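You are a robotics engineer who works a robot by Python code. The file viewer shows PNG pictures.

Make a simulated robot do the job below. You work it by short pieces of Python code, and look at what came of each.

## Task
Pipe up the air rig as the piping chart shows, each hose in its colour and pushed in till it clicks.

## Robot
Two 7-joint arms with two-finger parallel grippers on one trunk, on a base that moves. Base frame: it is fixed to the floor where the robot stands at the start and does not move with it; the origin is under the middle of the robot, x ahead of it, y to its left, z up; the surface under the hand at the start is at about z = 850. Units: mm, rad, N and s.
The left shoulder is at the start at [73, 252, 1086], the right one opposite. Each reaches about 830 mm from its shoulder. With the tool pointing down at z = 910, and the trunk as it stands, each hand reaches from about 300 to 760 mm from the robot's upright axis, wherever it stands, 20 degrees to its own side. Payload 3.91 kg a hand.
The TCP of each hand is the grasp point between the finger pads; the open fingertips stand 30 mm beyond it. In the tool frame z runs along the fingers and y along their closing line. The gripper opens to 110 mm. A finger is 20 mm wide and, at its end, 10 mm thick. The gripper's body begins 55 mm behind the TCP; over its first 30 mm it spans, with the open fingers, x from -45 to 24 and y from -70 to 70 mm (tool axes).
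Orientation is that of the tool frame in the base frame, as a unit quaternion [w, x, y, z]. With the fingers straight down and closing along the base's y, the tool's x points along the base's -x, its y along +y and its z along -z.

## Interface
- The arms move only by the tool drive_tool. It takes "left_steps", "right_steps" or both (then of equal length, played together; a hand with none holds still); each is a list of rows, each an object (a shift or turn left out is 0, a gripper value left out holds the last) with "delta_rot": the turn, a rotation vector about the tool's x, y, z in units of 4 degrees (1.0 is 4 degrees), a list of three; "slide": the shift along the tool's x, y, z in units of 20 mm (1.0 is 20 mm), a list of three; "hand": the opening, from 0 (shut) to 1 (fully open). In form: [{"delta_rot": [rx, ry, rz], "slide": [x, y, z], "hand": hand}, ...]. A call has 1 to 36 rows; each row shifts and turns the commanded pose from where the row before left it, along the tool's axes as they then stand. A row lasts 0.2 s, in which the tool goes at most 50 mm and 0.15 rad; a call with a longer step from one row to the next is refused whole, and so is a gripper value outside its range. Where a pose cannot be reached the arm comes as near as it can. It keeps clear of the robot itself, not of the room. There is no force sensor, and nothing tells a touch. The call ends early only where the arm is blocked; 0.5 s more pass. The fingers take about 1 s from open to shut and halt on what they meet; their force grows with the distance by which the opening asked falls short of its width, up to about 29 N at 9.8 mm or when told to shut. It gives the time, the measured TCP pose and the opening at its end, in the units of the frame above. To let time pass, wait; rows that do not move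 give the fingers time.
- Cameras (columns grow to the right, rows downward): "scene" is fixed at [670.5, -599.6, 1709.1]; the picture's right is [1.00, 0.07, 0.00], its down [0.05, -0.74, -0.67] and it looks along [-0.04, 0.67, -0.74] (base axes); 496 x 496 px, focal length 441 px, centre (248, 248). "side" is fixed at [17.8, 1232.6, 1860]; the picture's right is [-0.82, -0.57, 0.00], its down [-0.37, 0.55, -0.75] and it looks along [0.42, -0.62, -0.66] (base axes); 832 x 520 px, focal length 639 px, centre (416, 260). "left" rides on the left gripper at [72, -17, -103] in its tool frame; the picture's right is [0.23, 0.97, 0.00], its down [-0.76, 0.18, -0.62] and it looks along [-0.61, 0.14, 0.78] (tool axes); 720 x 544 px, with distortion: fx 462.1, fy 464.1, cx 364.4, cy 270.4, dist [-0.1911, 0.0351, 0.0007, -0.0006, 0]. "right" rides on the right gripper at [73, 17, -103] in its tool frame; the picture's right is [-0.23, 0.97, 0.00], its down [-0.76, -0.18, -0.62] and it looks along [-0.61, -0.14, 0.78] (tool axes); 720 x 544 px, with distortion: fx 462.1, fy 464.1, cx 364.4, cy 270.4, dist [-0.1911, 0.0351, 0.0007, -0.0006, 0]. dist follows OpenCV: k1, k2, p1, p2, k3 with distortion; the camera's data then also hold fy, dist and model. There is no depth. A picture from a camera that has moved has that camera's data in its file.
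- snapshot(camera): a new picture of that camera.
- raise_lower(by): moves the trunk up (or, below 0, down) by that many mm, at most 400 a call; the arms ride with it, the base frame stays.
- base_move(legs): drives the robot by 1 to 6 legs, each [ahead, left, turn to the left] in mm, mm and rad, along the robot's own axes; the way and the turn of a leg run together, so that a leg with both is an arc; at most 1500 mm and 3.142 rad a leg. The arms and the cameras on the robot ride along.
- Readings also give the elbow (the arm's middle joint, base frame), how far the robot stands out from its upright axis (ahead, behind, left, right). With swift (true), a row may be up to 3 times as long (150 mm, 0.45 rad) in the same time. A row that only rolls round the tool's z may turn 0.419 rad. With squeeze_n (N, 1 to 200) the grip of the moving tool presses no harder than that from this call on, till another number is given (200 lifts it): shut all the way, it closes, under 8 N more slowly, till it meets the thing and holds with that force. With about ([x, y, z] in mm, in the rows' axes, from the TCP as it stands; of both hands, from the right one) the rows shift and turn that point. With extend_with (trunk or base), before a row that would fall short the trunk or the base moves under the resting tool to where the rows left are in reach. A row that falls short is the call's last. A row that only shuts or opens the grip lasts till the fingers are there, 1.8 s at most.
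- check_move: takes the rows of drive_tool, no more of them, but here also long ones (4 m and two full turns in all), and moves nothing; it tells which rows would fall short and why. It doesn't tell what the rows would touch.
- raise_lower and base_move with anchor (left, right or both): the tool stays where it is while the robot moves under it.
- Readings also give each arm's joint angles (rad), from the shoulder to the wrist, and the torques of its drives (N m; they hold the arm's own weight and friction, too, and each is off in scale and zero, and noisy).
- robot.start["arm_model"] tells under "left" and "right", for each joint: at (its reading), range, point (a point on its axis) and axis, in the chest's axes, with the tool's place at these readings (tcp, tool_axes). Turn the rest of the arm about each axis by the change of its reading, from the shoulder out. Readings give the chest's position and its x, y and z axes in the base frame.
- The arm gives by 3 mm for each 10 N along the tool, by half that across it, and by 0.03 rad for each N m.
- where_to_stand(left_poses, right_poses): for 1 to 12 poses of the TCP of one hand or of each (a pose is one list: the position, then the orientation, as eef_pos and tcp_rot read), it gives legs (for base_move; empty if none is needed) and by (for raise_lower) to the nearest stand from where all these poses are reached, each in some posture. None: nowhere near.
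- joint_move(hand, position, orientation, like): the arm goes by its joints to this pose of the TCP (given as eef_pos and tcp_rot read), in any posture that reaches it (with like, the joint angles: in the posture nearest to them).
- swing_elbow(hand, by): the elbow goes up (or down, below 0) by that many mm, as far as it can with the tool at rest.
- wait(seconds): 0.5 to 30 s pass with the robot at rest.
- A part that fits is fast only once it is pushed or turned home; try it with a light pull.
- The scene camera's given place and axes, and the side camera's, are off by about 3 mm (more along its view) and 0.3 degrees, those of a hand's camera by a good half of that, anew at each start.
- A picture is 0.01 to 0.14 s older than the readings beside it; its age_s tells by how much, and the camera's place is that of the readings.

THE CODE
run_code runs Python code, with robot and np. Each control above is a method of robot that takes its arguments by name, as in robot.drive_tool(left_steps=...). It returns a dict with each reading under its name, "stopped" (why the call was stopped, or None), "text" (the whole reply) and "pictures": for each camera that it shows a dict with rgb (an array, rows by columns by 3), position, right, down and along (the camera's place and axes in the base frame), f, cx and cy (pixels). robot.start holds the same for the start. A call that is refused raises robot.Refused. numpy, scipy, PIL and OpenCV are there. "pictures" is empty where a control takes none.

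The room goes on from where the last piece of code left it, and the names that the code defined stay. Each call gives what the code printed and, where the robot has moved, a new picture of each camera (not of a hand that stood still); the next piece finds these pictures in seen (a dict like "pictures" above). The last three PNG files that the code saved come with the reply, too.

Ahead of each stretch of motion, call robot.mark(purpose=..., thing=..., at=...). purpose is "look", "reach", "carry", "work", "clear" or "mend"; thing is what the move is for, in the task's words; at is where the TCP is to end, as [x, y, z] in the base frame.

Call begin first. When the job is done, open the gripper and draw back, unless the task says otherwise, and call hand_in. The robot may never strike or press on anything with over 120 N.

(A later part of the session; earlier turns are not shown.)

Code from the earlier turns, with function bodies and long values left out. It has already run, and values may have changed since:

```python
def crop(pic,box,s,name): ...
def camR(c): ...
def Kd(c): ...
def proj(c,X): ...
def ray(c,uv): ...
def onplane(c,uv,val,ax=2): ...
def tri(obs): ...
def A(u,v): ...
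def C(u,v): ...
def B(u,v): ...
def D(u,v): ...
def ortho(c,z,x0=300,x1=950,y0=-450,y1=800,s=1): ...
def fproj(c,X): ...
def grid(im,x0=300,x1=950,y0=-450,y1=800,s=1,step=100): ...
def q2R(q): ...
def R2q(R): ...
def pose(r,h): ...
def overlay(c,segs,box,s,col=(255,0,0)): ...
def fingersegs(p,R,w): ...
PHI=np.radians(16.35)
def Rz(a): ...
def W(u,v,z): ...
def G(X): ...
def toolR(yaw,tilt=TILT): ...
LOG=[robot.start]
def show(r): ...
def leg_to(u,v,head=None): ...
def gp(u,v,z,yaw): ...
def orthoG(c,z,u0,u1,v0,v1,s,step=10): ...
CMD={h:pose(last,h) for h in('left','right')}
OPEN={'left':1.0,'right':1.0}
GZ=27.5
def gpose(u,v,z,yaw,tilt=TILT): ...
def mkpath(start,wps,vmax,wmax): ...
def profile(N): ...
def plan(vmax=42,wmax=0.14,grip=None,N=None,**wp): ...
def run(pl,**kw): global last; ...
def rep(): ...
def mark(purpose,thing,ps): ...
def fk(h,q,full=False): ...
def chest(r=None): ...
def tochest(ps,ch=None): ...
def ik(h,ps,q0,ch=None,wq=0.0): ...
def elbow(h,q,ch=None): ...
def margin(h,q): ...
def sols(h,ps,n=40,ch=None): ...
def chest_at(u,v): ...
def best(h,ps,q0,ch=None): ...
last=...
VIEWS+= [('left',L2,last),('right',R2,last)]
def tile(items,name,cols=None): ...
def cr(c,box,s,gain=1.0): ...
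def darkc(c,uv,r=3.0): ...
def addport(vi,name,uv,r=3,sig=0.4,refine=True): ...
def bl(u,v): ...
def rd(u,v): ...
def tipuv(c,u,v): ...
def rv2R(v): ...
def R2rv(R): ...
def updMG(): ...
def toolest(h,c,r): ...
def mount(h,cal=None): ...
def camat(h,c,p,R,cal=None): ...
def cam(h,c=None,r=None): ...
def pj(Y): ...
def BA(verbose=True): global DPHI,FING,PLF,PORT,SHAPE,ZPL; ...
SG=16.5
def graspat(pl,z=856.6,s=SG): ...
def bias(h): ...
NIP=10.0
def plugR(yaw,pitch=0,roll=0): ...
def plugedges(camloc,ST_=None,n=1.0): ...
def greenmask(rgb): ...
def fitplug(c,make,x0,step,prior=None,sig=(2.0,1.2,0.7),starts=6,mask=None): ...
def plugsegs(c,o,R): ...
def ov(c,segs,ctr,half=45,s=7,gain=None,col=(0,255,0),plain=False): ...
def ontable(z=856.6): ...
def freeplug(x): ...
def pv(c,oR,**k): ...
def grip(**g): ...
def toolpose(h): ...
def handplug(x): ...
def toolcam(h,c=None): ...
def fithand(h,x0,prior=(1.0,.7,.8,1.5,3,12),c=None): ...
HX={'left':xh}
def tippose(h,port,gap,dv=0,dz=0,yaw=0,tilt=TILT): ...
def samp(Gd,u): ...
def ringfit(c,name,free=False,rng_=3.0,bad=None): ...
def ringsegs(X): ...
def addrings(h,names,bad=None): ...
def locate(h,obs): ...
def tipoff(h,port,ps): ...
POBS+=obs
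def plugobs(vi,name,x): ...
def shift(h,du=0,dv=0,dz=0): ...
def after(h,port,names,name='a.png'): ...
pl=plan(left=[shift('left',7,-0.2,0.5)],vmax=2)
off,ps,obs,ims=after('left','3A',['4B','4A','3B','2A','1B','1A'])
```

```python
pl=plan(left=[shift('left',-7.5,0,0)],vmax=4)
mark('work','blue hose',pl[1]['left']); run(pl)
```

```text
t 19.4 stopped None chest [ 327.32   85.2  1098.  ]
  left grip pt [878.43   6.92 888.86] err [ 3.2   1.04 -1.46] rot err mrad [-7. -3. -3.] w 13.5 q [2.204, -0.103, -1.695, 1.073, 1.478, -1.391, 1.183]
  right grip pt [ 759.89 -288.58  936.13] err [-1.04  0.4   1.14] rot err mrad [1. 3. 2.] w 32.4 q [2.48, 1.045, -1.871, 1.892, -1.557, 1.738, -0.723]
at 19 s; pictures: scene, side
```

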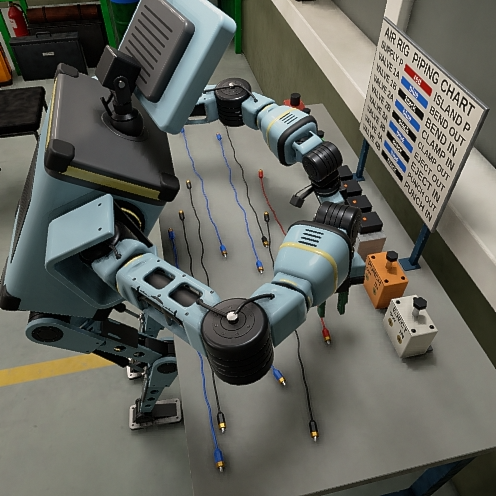

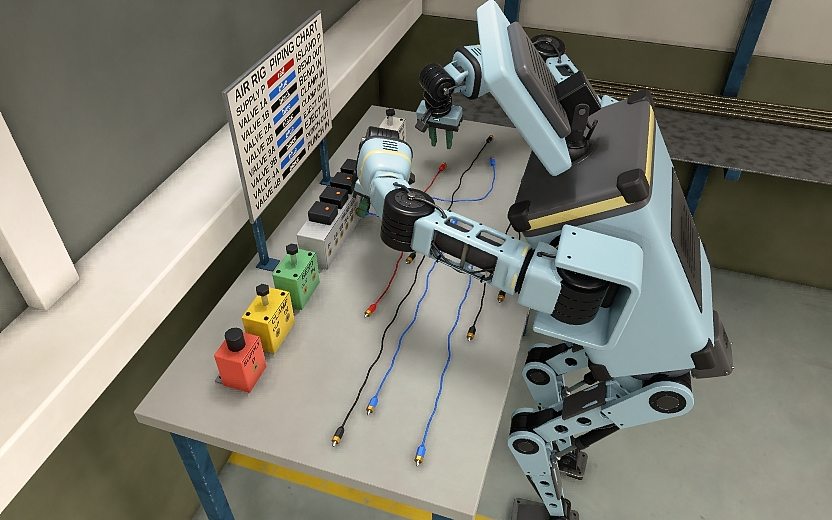

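```python
off,ps,obs,ims=after('left','3A',['4B','4A','3B','2A','1B','1A']); tile(ims,'a.png')
print([LOG[-2]['left_joint torques'],LOG[-1]['left_joint torques']])
```

```text
ring 4B [-0.38  0.02] 2.17 [1. 1.] 
 ring 4A [-0.27 -0.  ] 2.19 [1. 1.] 
 ring 3B [-0.12 -0.05] 2.45 [1.   0.82] 
 ring 2A [ 0.36 -0.1 ] 2.33 [1. 1.] 
 ring 1B [ 0.53 -0.1 ] 2.29 [1. 1.] 
 ring 1A [ 0.73 -0.09] 2.04 [1. 1.] 
 locate [ 0.55  0.06 -0.45] [ 0.04 -0.02 -0.51] res 0.13
 tool - cmd [ 3.54  0.73 -1.64] [-7.09 -2.58 -3.21]
 in hand [17.2   0.67 -0.24  1.41 -0.68  0.72] was [17.06  0.57 -0.09  1.28 -0.69  0.51] 1.18
left 3A tip offset (u,v,z) [ 9.93  0.69 -0.74] yaw 1.2 pitch -0.5
[[21.9, 3.86, 8.22, -4.79, -2.54, 1.61, -0.14], [19.61, -1.06, 8.6, -0.49, 0.43, -0.32, 0.02]]
at 19 s; pictures: a.png
```

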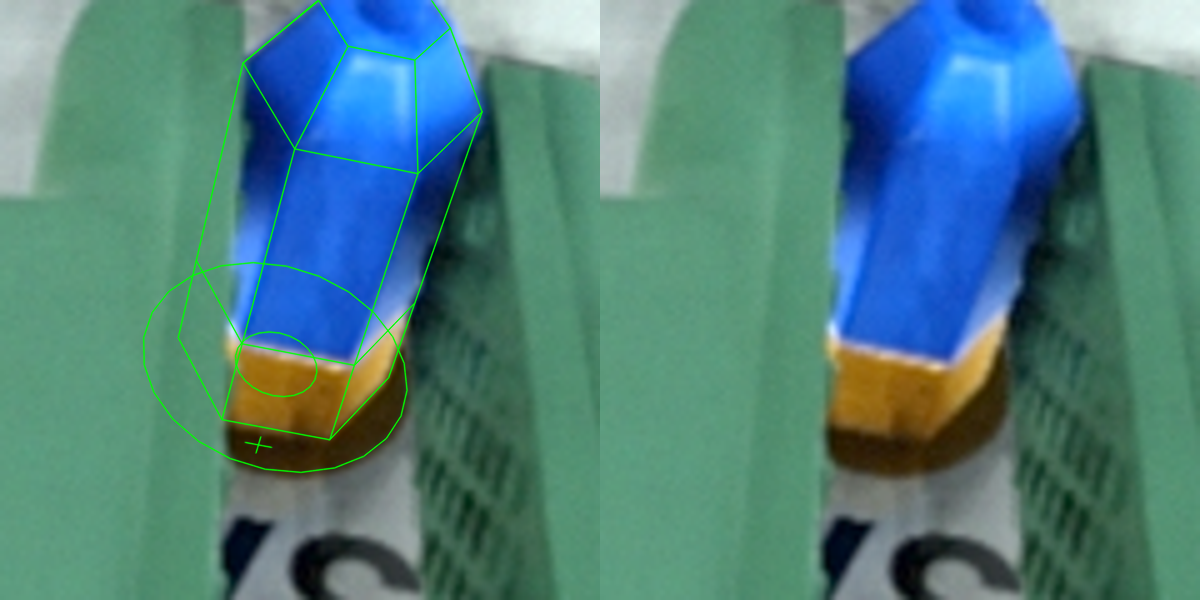

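```python
VIEWS.pop()
pl=plan(left=[shift('left',-3.5,0,0)],vmax=4)
mark('work','blue hose',pl[1]['left']); run(pl)
def snap(*hs):
    global last
    for h in hs:
        r=robot.snapshot(camera=h); seen[h]=r['pictures'][h]
        if 'left_eef_pos' in r: last=r
    return r
r=snap('left'); print(r.keys())
off,ps,obs,ims=after('left','3A',['4B','4A','3B','2A','1B','1A']); tile(ims,'a.png')
print([LOG[-2]['left_joint torques'],LOG[-1]['left_joint torques']])
```

```text
t 20.1 stopped None chest [ 327.71   85.09 1098.  ]
  left grip pt [877.58   7.04 889.1 ] err [ 5.69  1.13 -1.26] rot err mrad [-6. -9. -3.] w 13.5 q [2.206, -0.094, -1.696, 1.094, 1.471, -1.388, 1.197]
  right grip pt [ 760.15 -288.76  935.83] err [-0.78  0.22  0.84] rot err mrad [1. 3. 2.] w 32.4 q [2.48, 1.045, -1.871, 1.892, -1.559, 1.738, -0.723]
dict_keys(['stopped', 'text', 'taken', 'pictures'])
 ring 4B [0.67 0.17] 2.12 [1. 1.] 
 ring 4A [0.69 0.2 ] 2.16 [1. 1.] 
 ring 3B [0.71 0.17] 2.4 [1.   0.81] 
 ring 2A [0.91 0.27] 2.27 [1. 1.] 
 ring 1B [0.96 0.27] 2.24 [1. 1.] 
 ring 1A [1.1  0.34] 2.01 [1. 1.] 
 locate [ 0.2  -0.71 -0.39] [-0.97 -0.24 -0.44] res 0.18
 tool - cmd [ 5.57  0.77 -1.83] [-8.29 -8.89 -3.05]
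 in hand [17.39  0.71 -0.36  1.46 -0.44  0.8 ] was [17.2   0.67 -0.24  1.41 -0.68  0.72] 1.16
left 3A tip offset (u,v,z) [ 8.82  0.76 -0.79] yaw 1.3 pitch 0.1
[[19.61, -1.06, 8.6, -0.49, 0.43, -0.32, 0.02], [19.01, -0.48, 8.19, 1.43, 1.4, -1.08, 0.07]]
at 20 s; pictures: scene, side, a.png
```

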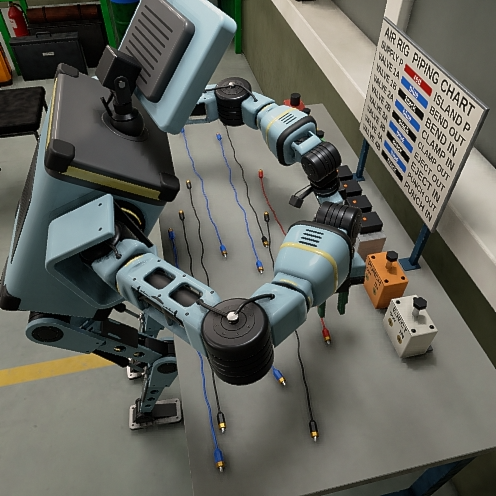

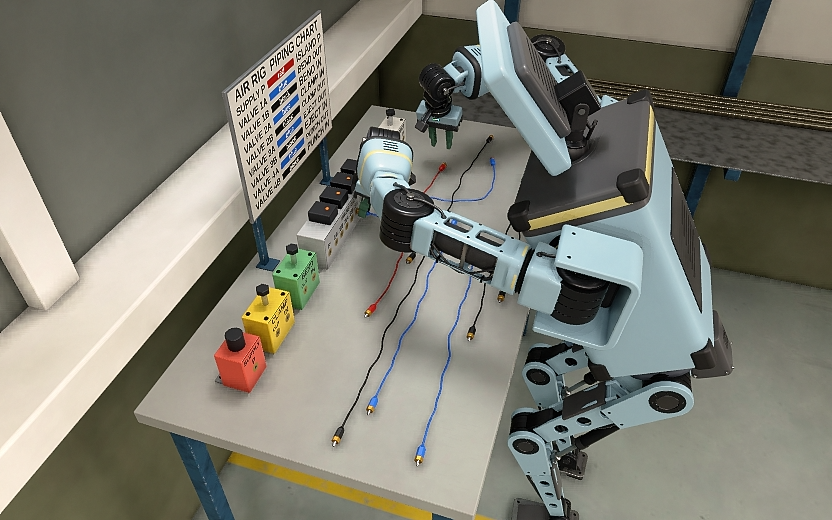

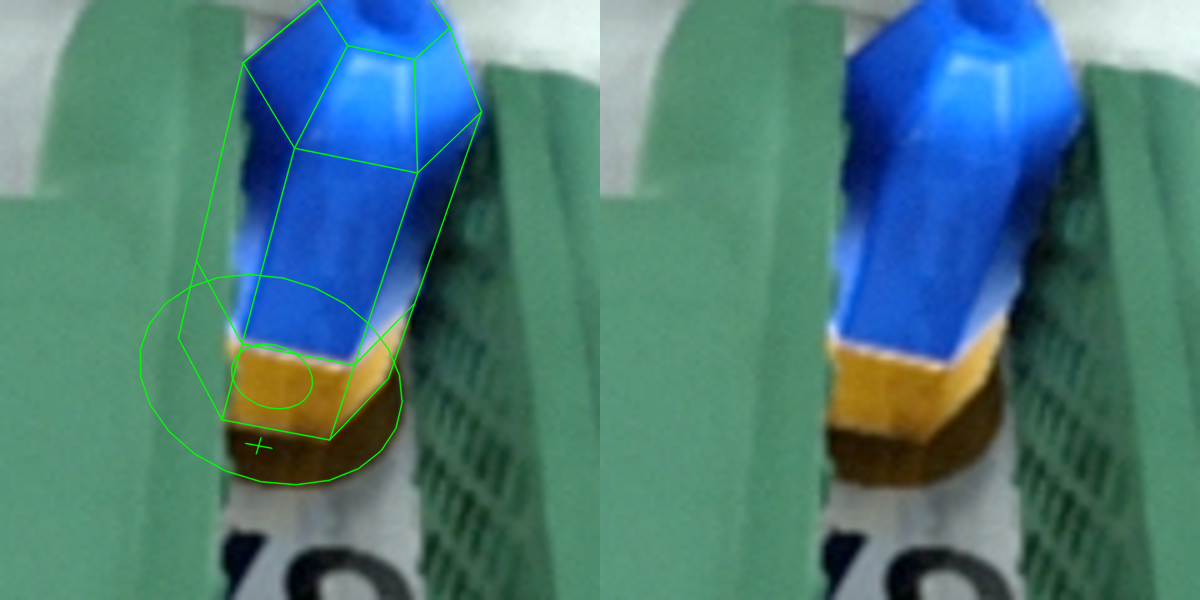

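```python
HX['left']=xh0=np.array([16.6,0.45,0.1,1.0,-1.0,0.3])
def wforce(h,r=None,ref=None):
    r=r or last; q=r[h+'_joint angles']; P_,R_,pts,ax=fk(h,q,True); c,Rc=chest(r); g=P_+R_@[0,0,GZ]
    J=np.cross(ax,g-pts)/1000; d=Rc.T@W(1,0,0); j=J@d
    t=np.array(r[h+'_joint torques'])-(0 if ref is None else np.array(ref[h+'_joint torques']))
    return float(j[4:6]@t[4:6]/(j[4:6]@j[4:6]))
pl=plan(left=[shift('left',-3,0,0)],vmax=4)
mark('work','blue hose',pl[1]['left']); run(pl); snap('left')
off,ps,obs,ims=after('left','3A',['4B','4A','3B','2A','1B','1A']); tile(ims,'a.png')
print([round(wforce('left',r,LOG[-6]),1) for r in LOG[-6:]])
```

```text
t 20.7 stopped None chest [ 326.79   85.15 1097.6 ]
  left grip pt [870.1    7.   888.93] err [ 1.48  1.05 -1.36] rot err mrad [-5.  1. -3.] w 13.5 q [2.206, -0.089, -1.693, 1.115, 1.477, -1.395, 1.211]
  right grip pt [ 760.97 -288.79  936.33] err [0.04 0.19 1.34] rot err mrad [1. 3. 2.] w 32.4 q [2.48, 1.045, -1.871, 1.892, -1.557, 1.738, -0.723]
 ring 4B [0.12 0.47] 2.17 [1. 1.] 
 ring 4A [0.02 0.48] 2.19 [1. 1.] 
 ring 3B [-0.05  0.44] 2.43 [1.  0.8] 
 ring 2A [-0.11  0.44] 2.31 [1. 1.] 
 ring 1B [-0.16  0.41] 2.29 [1. 1.] 
 ring 1A [-0.11  0.45] 2.08 [1. 1.] 
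 locate [-0.15  0.06 -0.31] [-0.22  0.07 -0.42] res 0.18
 tool - cmd [ 1.24  0.71 -1.48] [-6.31  2.5  -2.63]
 in hand [16.93  0.51 -0.23  1.14 -1.28  0.28] was [16.6   0.45  0.1   1.   -1.    0.3 ] 1.16
left 3A tip offset (u,v,z) [ 0.72  0.51 -0.86] yaw 1.0 pitch -1.4
[0.0, 6.6, 13.4, -3.4, -9.1, 1.0]
at 21 s; pictures: scene, left, side, a.png
```

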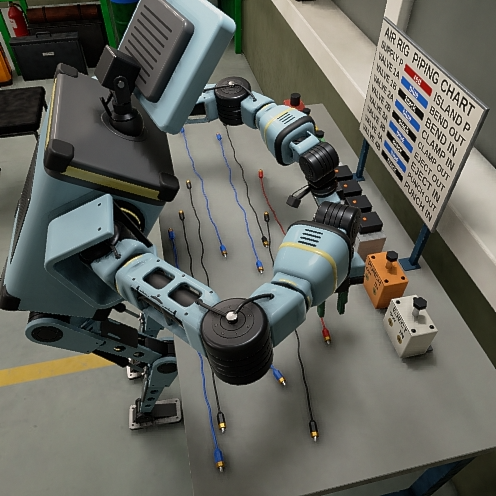

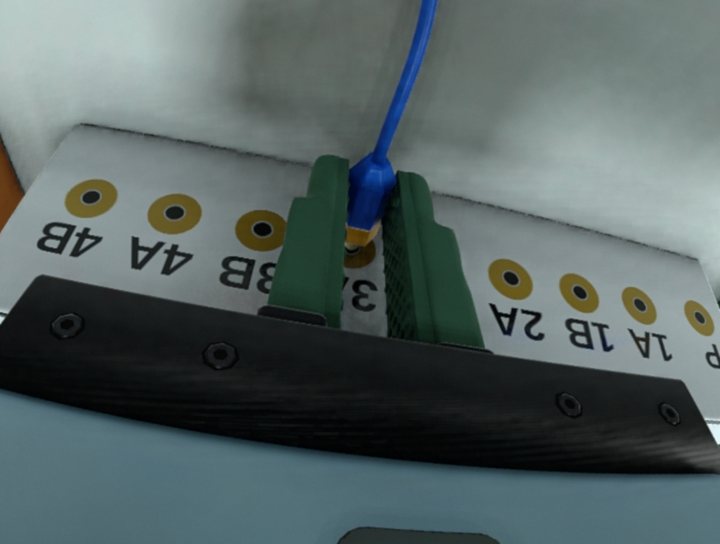

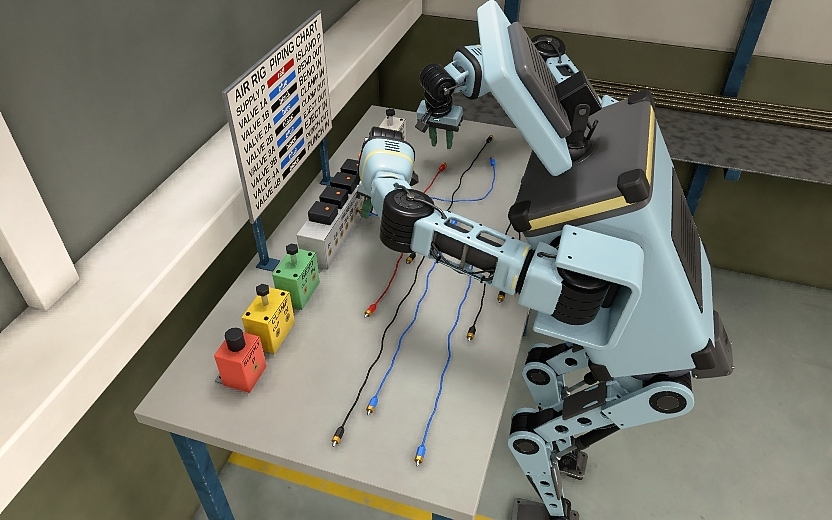

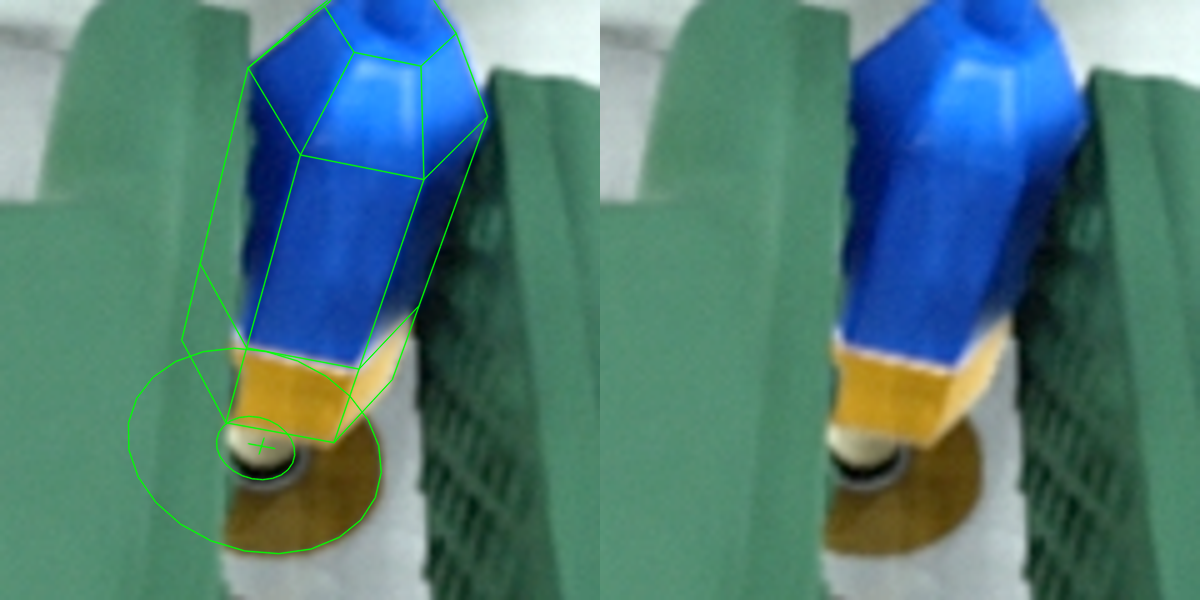

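```python
REF=LOG[-6]; HX['left']=xh0.copy()
pl=plan(left=[shift('left',19,-0.4,0.4)],vmax=4)
mark('work','blue hose',pl[1]['left']); run(pl); snap('left')
off,ps,obs,ims=after('left','3A',['4B','4A','3B','2A','1B','1A']); tile(ims,'a.png')
print(wforce('left',last,REF))
```

```text
t 22.5 stopped None chest [ 326.47   85.14 1098.1 ]
  left grip pt [879.77   7.26 889.38] err [-7.28  1.57 -1.16] rot err mrad [ 0. 23. -2.] w 13.5 q [2.194, -0.126, -1.682, 1.011, 1.494, -1.412, 1.138]
  right grip pt [ 757.54 -289.03  936.24] err [-3.47 -0.03  1.24] rot err mrad [0. 0. 3.] w 32.4 q [2.48, 1.045, -1.871, 1.892, -1.559, 1.738, -0.723]
 ring 4B [1.21 0.07] 2.17 [1. 1.] 
 ring 4A [1.11 0.09] 2.17 [1. 1.] 
 ring 3B [1.01 0.08] 2.4 [1.   0.81] 
 ring 2A [0.8  0.22] 2.32 [1. 1.] 
 ring 1B [0.7  0.29] 2.24 [1. 1.] 
 ring 1A [0.64 0.35] 1.99 [1. 1.] 
 locate [-0.27 -0.95  0.1 ] [-1.1  -0.28 -0.01] res 0.16
 tool - cmd [-7.65  0.91 -1.34] [-0.36 23.81 -2.56]
 in hand [16.89  0.56 -0.01  1.22 -0.93  0.73] was [16.6   0.45  0.1   1.   -1.    0.3 ] 1.16
left 3A tip offset (u,v,z) [10.21  0.54 -0.74] yaw 1.1 pitch -2.3
26.173501416359326
at 22 s; pictures: scene, left, side, a.png
```

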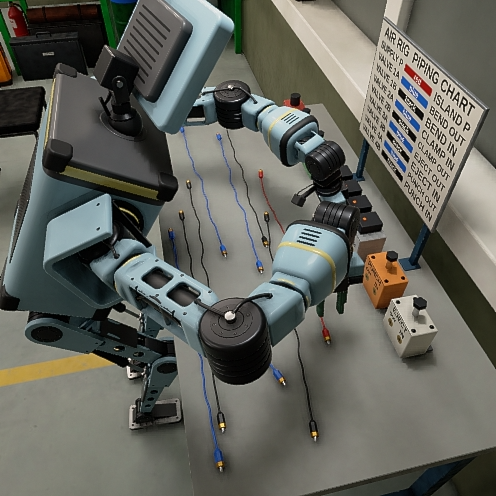

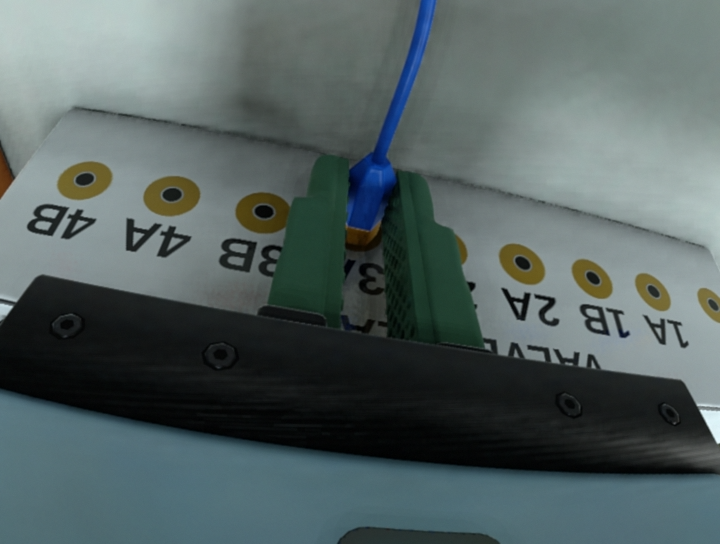

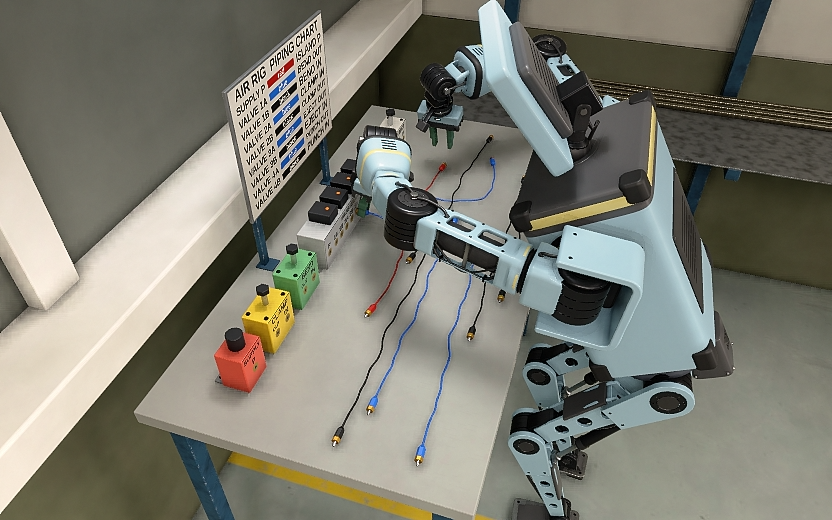

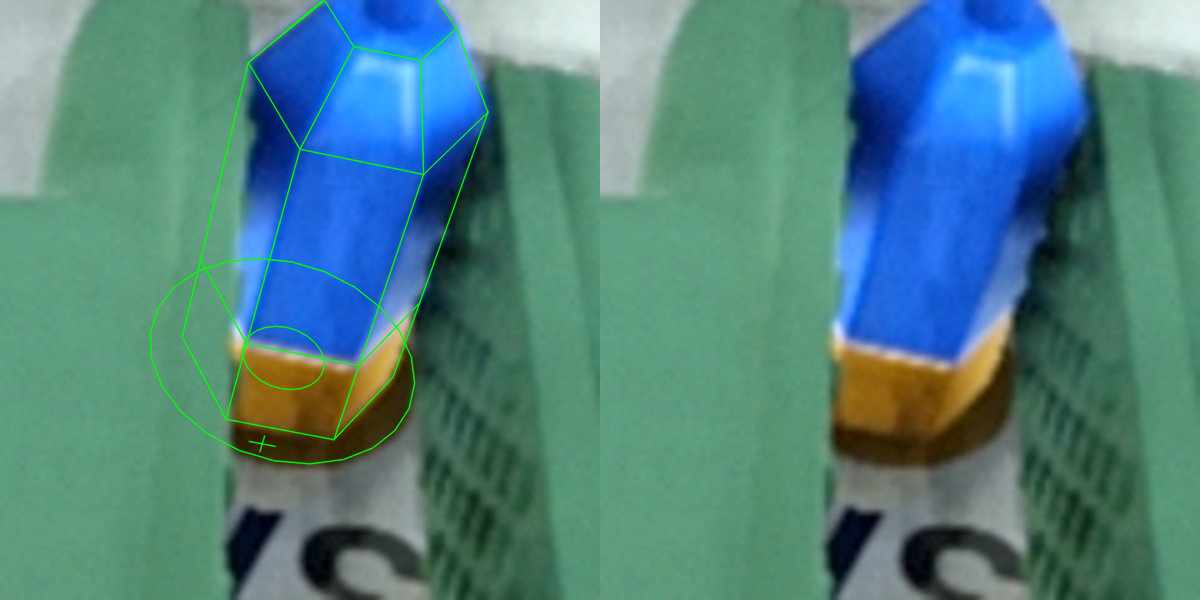

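```python
HX['left']=xh0.copy()
pl=plan(left=[shift('left',-15.5,0,0)],vmax=5)
mark('work','blue hose',pl[1]['left']); run(pl); snap('left')
off,ps,obs,ims=after('left','3A',['4B','4A','3B','2A','1B','1A']); tile(ims,'a.png')
print(wforce('left',last,REF))
```

```text
t 23.7 stopped None chest [ 329.83   84.88 1097.6 ]
  left grip pt [876.95   7.22 888.59] err [ 4.61  1.7  -2.16] rot err mrad [-6. -7. -1.] w 13.5 q [2.199, -0.096, -1.684, 1.093, 1.461, -1.396, 1.197]
  right grip pt [ 761.47 -289.57  935.43] err [ 0.54 -0.58  0.44] rot err mrad [1. 3. 2.] w 32.4 q [2.48, 1.045, -1.871, 1.892, -1.557, 1.738, -0.723]
 ring 4B [1.06 0.43] 2.19 [1. 1.] 
 ring 4A [0.93 0.38] 2.24 [1. 1.] 
 ring 3B [0.83 0.35] 2.48 [1.   0.81] 
 ring 2A [0.77 0.25] 2.35 [1. 1.] 
 ring 1B [0.78 0.23] 2.3 [1. 1.] 
 ring 1A [0.92 0.25] 2.08 [1. 1.] 
 locate [-0.15 -0.78 -0.19] [-0.36 -0.02 -1.31] res 0.23
 tool - cmd [ 4.8   1.06 -2.18] [-6.94 -6.51 -1.03]
 in hand [16.95  0.53  0.03  1.22 -0.75  0.51] was [16.6   0.45  0.1   1.   -1.    0.3 ] 1.19
left 3A tip offset (u,v,z) [ 8.04  0.53 -0.49] yaw 1.1 pitch -0.4
-9.471714118907181
at 24 s; pictures: scene, right, left, side, a.png
```

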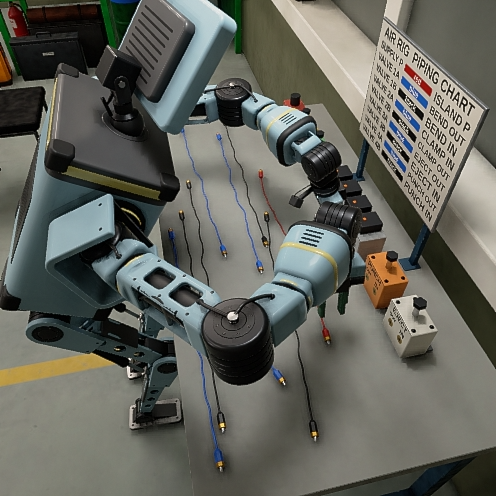

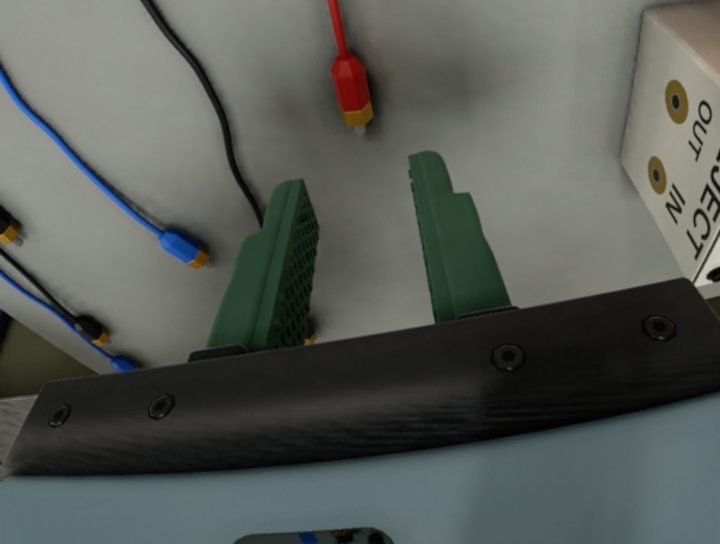

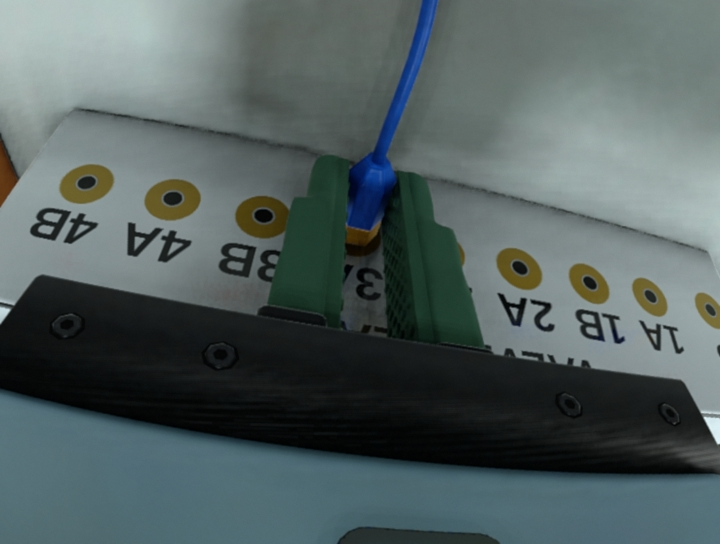

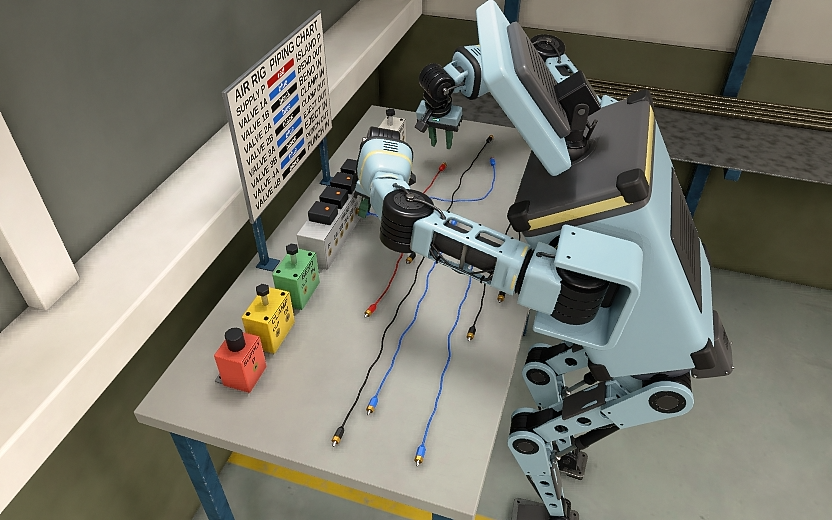

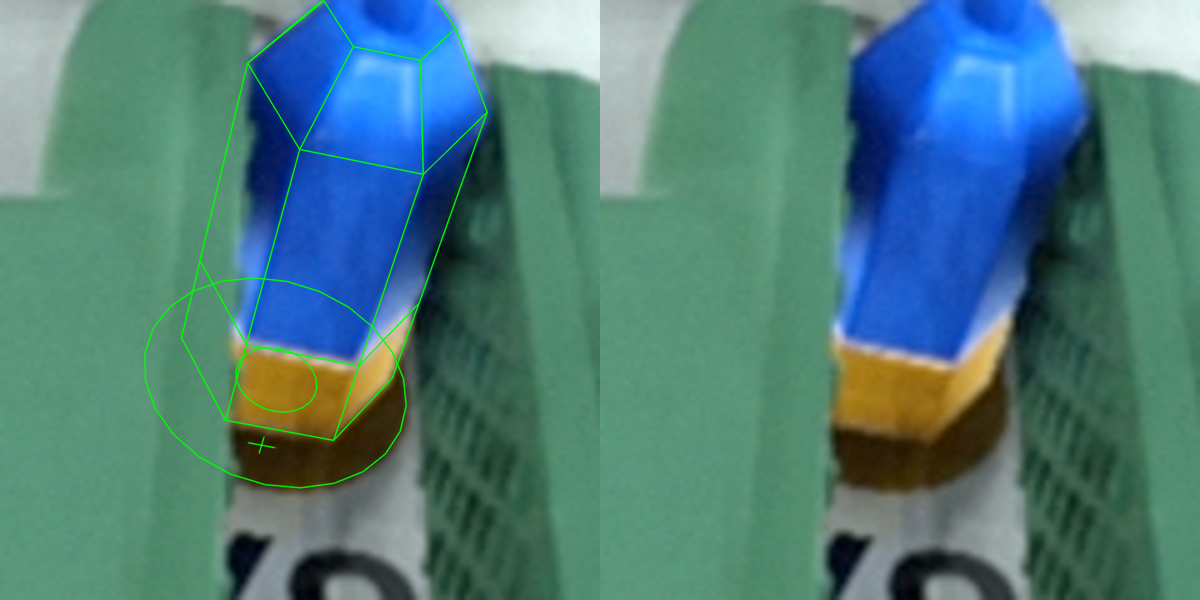

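```python
def seq(*parts):
    # each part: dict of kwargs for plan, or ('grip',{hand:width}); same hands in all parts
    save=(dict(CMD),dict(OPEN)); out={}; g={}
    for pt in parts:
        if isinstance(pt,tuple):
            o={h+'_steps':[{'hand':float(w/110)}] for h,w in pt[1].items()}; gg=pt[1]; end={}
        else: o,end,gg=plan(**pt)
        n=max(len(v) for v in o.values()); n0=max([len(v) for v in out.values()]+[0])
        for k in set(o)|set(out): out[k]=out.get(k,[{'slide':[0.,0.,0.]}]*n0)+o.get(k,[{'slide':[0.,0.,0.]}]*n)
        CMD.update(end)
        for h,w in (gg or {}).items(): OPEN[h]=w/110; g[h]=w
    end={h:CMD[h] for h in CMD if h+'_steps' in out}; CMD.update(save[0]); OPEN.update(save[1])
    return out,end,g
def hover(pl,h=55,back=8):
    return graspat(pl,856.6+h,SG+back)
mark('work','blue hose',shift('left',6))
run(seq(dict(left=[shift('left',10,0.5,-0.5)],vmax=5),dict(left=[shift('left',6,0.5,-0.5)],vmax=5)))
print(wforce('left',last,REF))
t=hover(PLF['rL'])
mark('clear','blue hose',shift('left',-12,0,35))
run(seq(('grip',{'left':22}),dict(left=[shift('left',-12,0,35)],vmax=25)))
snap('left'); VIEWS.append(('left',seen['left'],last)); c=cam('left')
def inport(c,port,depth=10):
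    mk=lambda x:(W(*(PORT[port]+[x[0]-NIP,x[1],x[2]])),plugR(np.degrees(PHI)+x[3],x[4],x[5]))
    x,s=fitplug(c,mk,[depth,0,0,0,0,0],[.7,.4,.4,1,1,3],prior=np.array([4,.8,.5,3,3,15])); print(port,'depth,v,z,yaw,pitch,roll',x,round(s,2)); o=mk(x)
    return ov(c,plugsegs(c,*o)+ringsegs(PORT[port]),o[0]-8*o[1][:,0],half=55,s=5),ov(c,[],o[0]-8*o[1][:,0],half=55,s=5)
obs=addrings('left',['4B','4A','3B','2B','2A','1B','1A','P']); c=camat('left',seen['left'],*locate('left',obs))
tile(inport(c,'3A'),'a.png')
```

```text
t 24.9 stopped None chest [ 327.78   85.69 1098.1 ]
  left grip pt [876.94   7.08 888.91] err [-1.13  1.02 -1.26] rot err mrad [-5.  3. -1.] w 13.5 q [2.211, -0.108, -1.705, 1.066, 1.496, -1.389, 1.182]
  right grip pt [ 759.14 -288.99  933.83] err [-1.79 -0.   -1.16] rot err mrad [1. 3. 2.] w 32.4 q [2.48, 1.045, -1.871, 1.892, -1.557, 1.738, -0.723]
4.808433780623941
t 26.1 stopped None chest [ 327.41   85.49 1098.1 ]
  left grip pt [865.94   5.1  923.91] err [-0.13 -0.97 -1.26] rot err mrad [-5.  3. -1.] w 21.8 q [2.262, -0.091, -1.662, 1.117, 1.517, -1.449, 1.204]
  right grip pt [ 758.87 -289.22  933.93] err [-2.07 -0.24 -1.06] rot err mrad [1. 3. 2.] w 32.4 q [2.48, 1.045, -1.871, 1.892, -1.557, 1.738, -0.723]
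 ring 4B [-0.7 -0.1] 2.15 [1. 1.] 
 ring 4A [-0.71 -0.12] 2.22 [1. 1.] 
 ring 3B [-0.62 -0.19] 2.49 [1.   0.72] 
 ring 2B [-0.47 -0.21] 1.75 [0.   0.21] SKIP
 ring 2A [-0.48 -0.24] 2.22 [1. 1.] 
 ring 1B [-0.51 -0.26] 2.15 [1. 1.] 
 ring 1A [-0.44 -0.32] 2.05 [1. 1.] 
 ring P [-0.36 -0.35] 1.87 [1. 1.] 
 locate [0.15 0.57 0.02] [ 0.78  0.14 -0.04] res 0.15
3A depth,v,z,yaw,pitch,roll [ 8.23 -0.05 -0.08 -0.   -0.01  1.24] 1.56
at 26 s; pictures: scene, left, side, a.png
```

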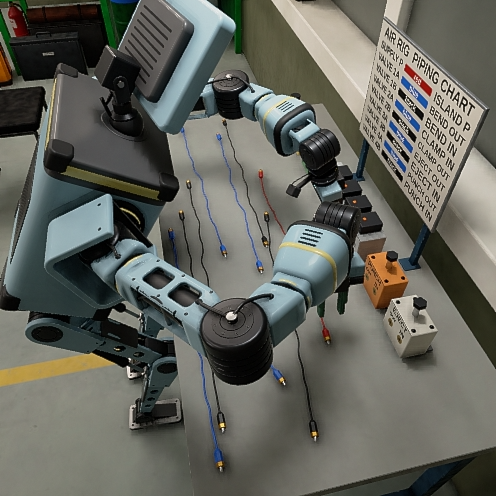

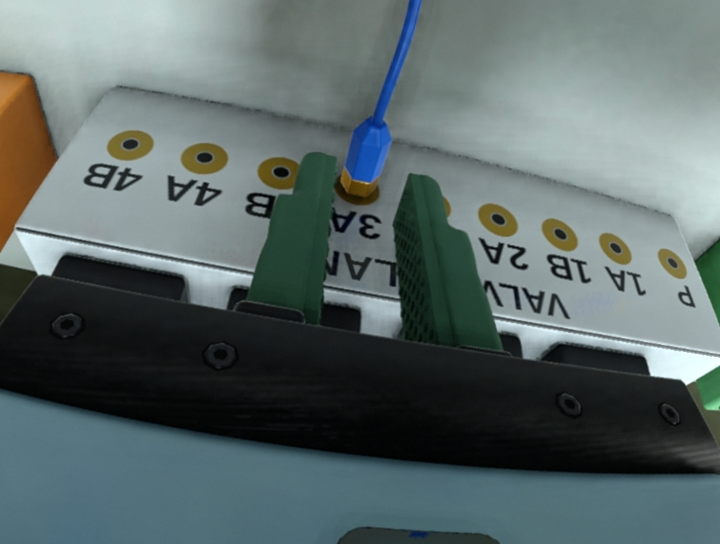

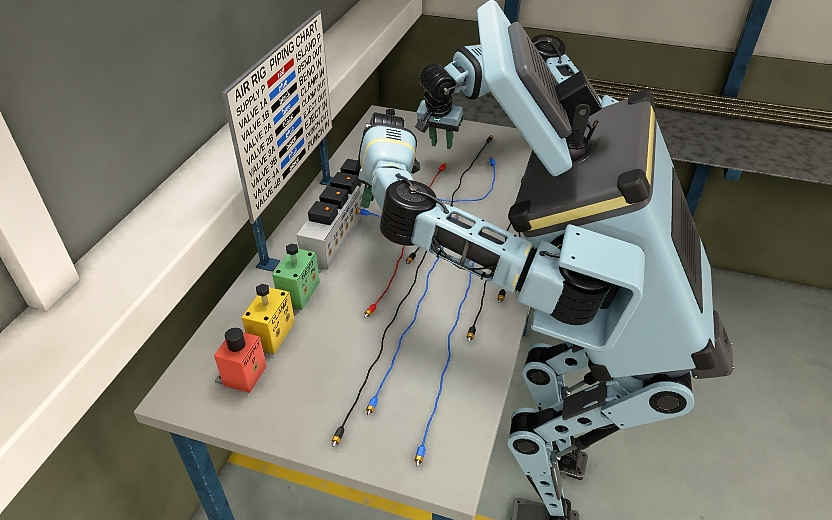

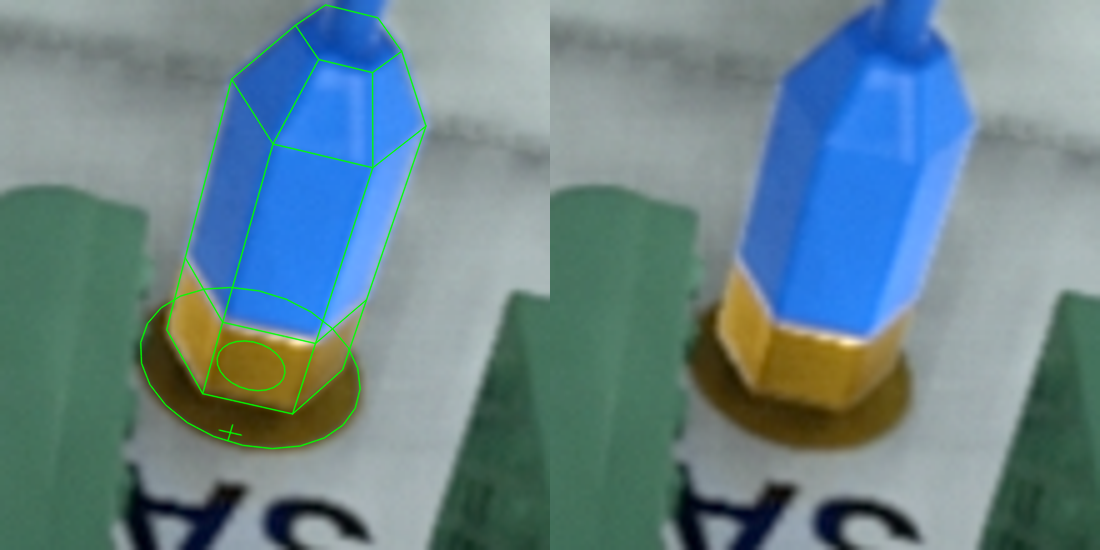

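```python
POBS+=obs
t=hover(PLF['rL'])
pl=plan(left=[gpose(815,70,940,20),t],grip={'left':32})
print(robot.check_move(**pl[0])['text'])
mark('reach','red hose',t); run(pl)
def look(h,x0,z=856.6,step=(1.5,1.5,3),starts=10):
    c=cam(h); x,s=fitplug(c,ontable(z),x0,step,starts=starts,sig=(3,2,1.2,.7)); print(h,'plug',x,round(s,2)); return x,pv(c,ontable(z)(x),half=60,s=5)
def fresh(*hs):
    for h in hs: snap(h); VIEWS.append((h,seen[h],last))
fresh('left','right')
xl,a=look('left',PLF['rL']); xr,b=look('right',PLF['rR']+[-2,-8,0]); tile([a,b],'a.png')
snap('scene','side')
tile([orthoG(seen['scene'],853,430,930,-560,680,1.1,100),orthoG(seen['side'],853,430,930,-560,680,1.1,100)],'b.png',1)
```

```text
every row is in reach
t 28.9 stopped None chest [ 327.67   85.31 1097.5 ]
  left grip pt [747.28 278.29 911.71] err [-2.79  0.76  0.14] rot err mrad [-3.  2.  1.] w 31.6 q [2.368, 0.616, -1.777, 1.943, 1.63, -1.674, 2.646]
  right grip pt [ 758.99 -289.15  933.93] err [-1.94 -0.17 -1.06] rot err mrad [1. 3. 2.] w 32.4 q [2.482, 1.045, -1.869, 1.892, -1.557, 1.74, -0.723]
left plug [754.63 304.68  79.32] 1.54
right plug [ 757.2  -313.06  -94.24] 1.39
at 29 s; pictures: scene, left, side, a.png, b.png
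```

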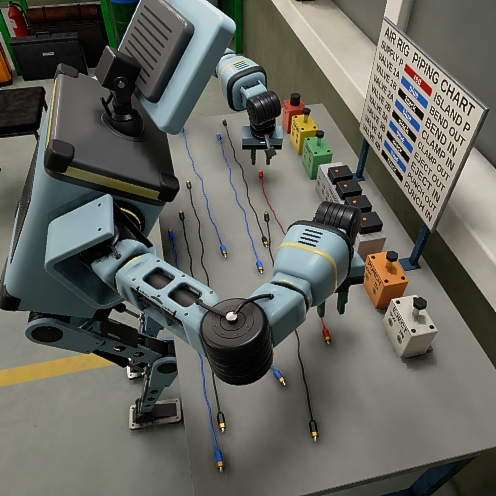

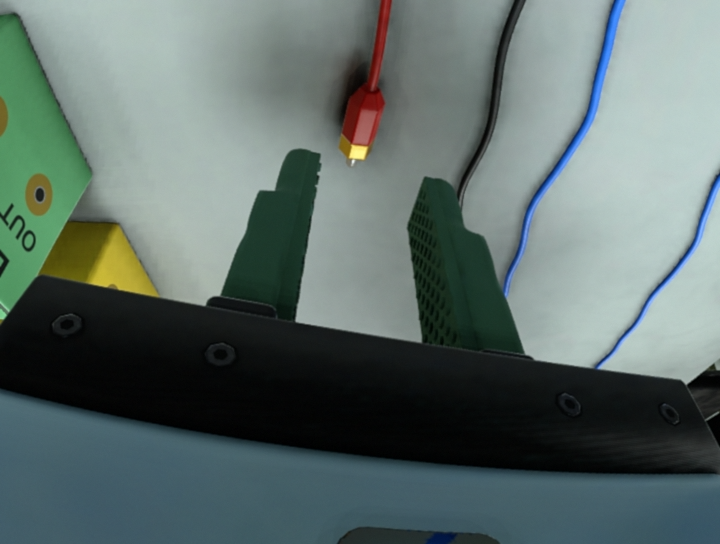

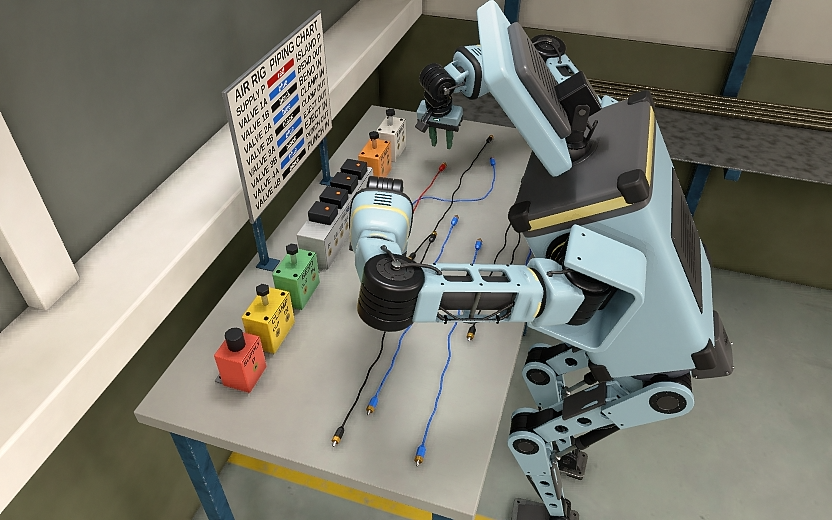

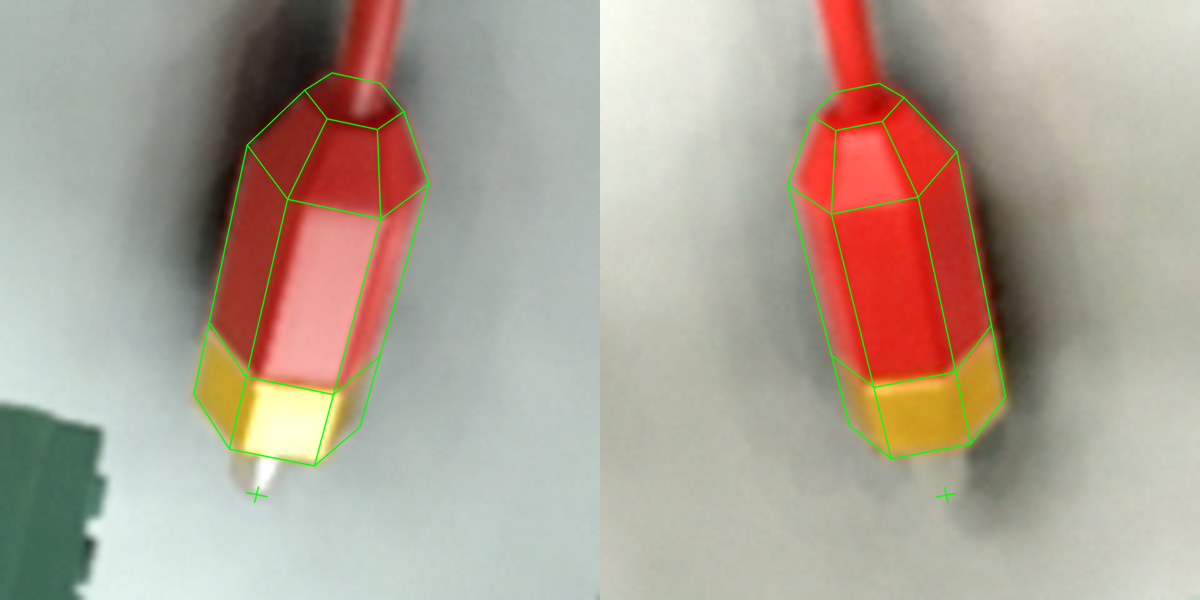

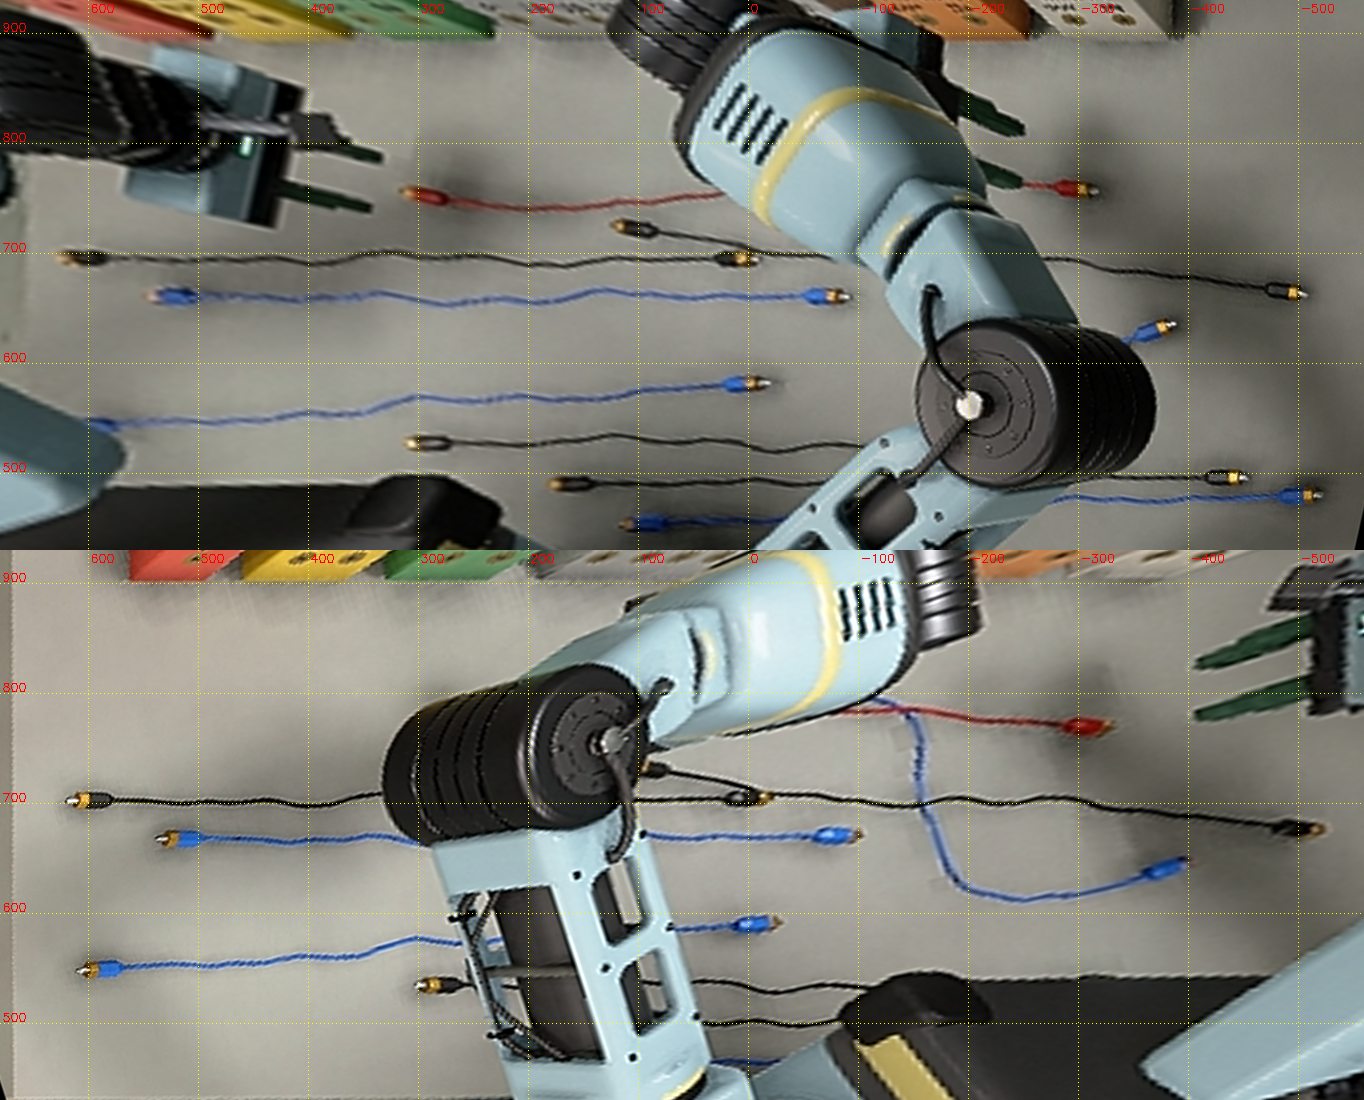

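```python
tile([cr(seen['side'],(395,150,515,250),10)],'a.png')
```

```text
at 29 s; pictures: a.png
```

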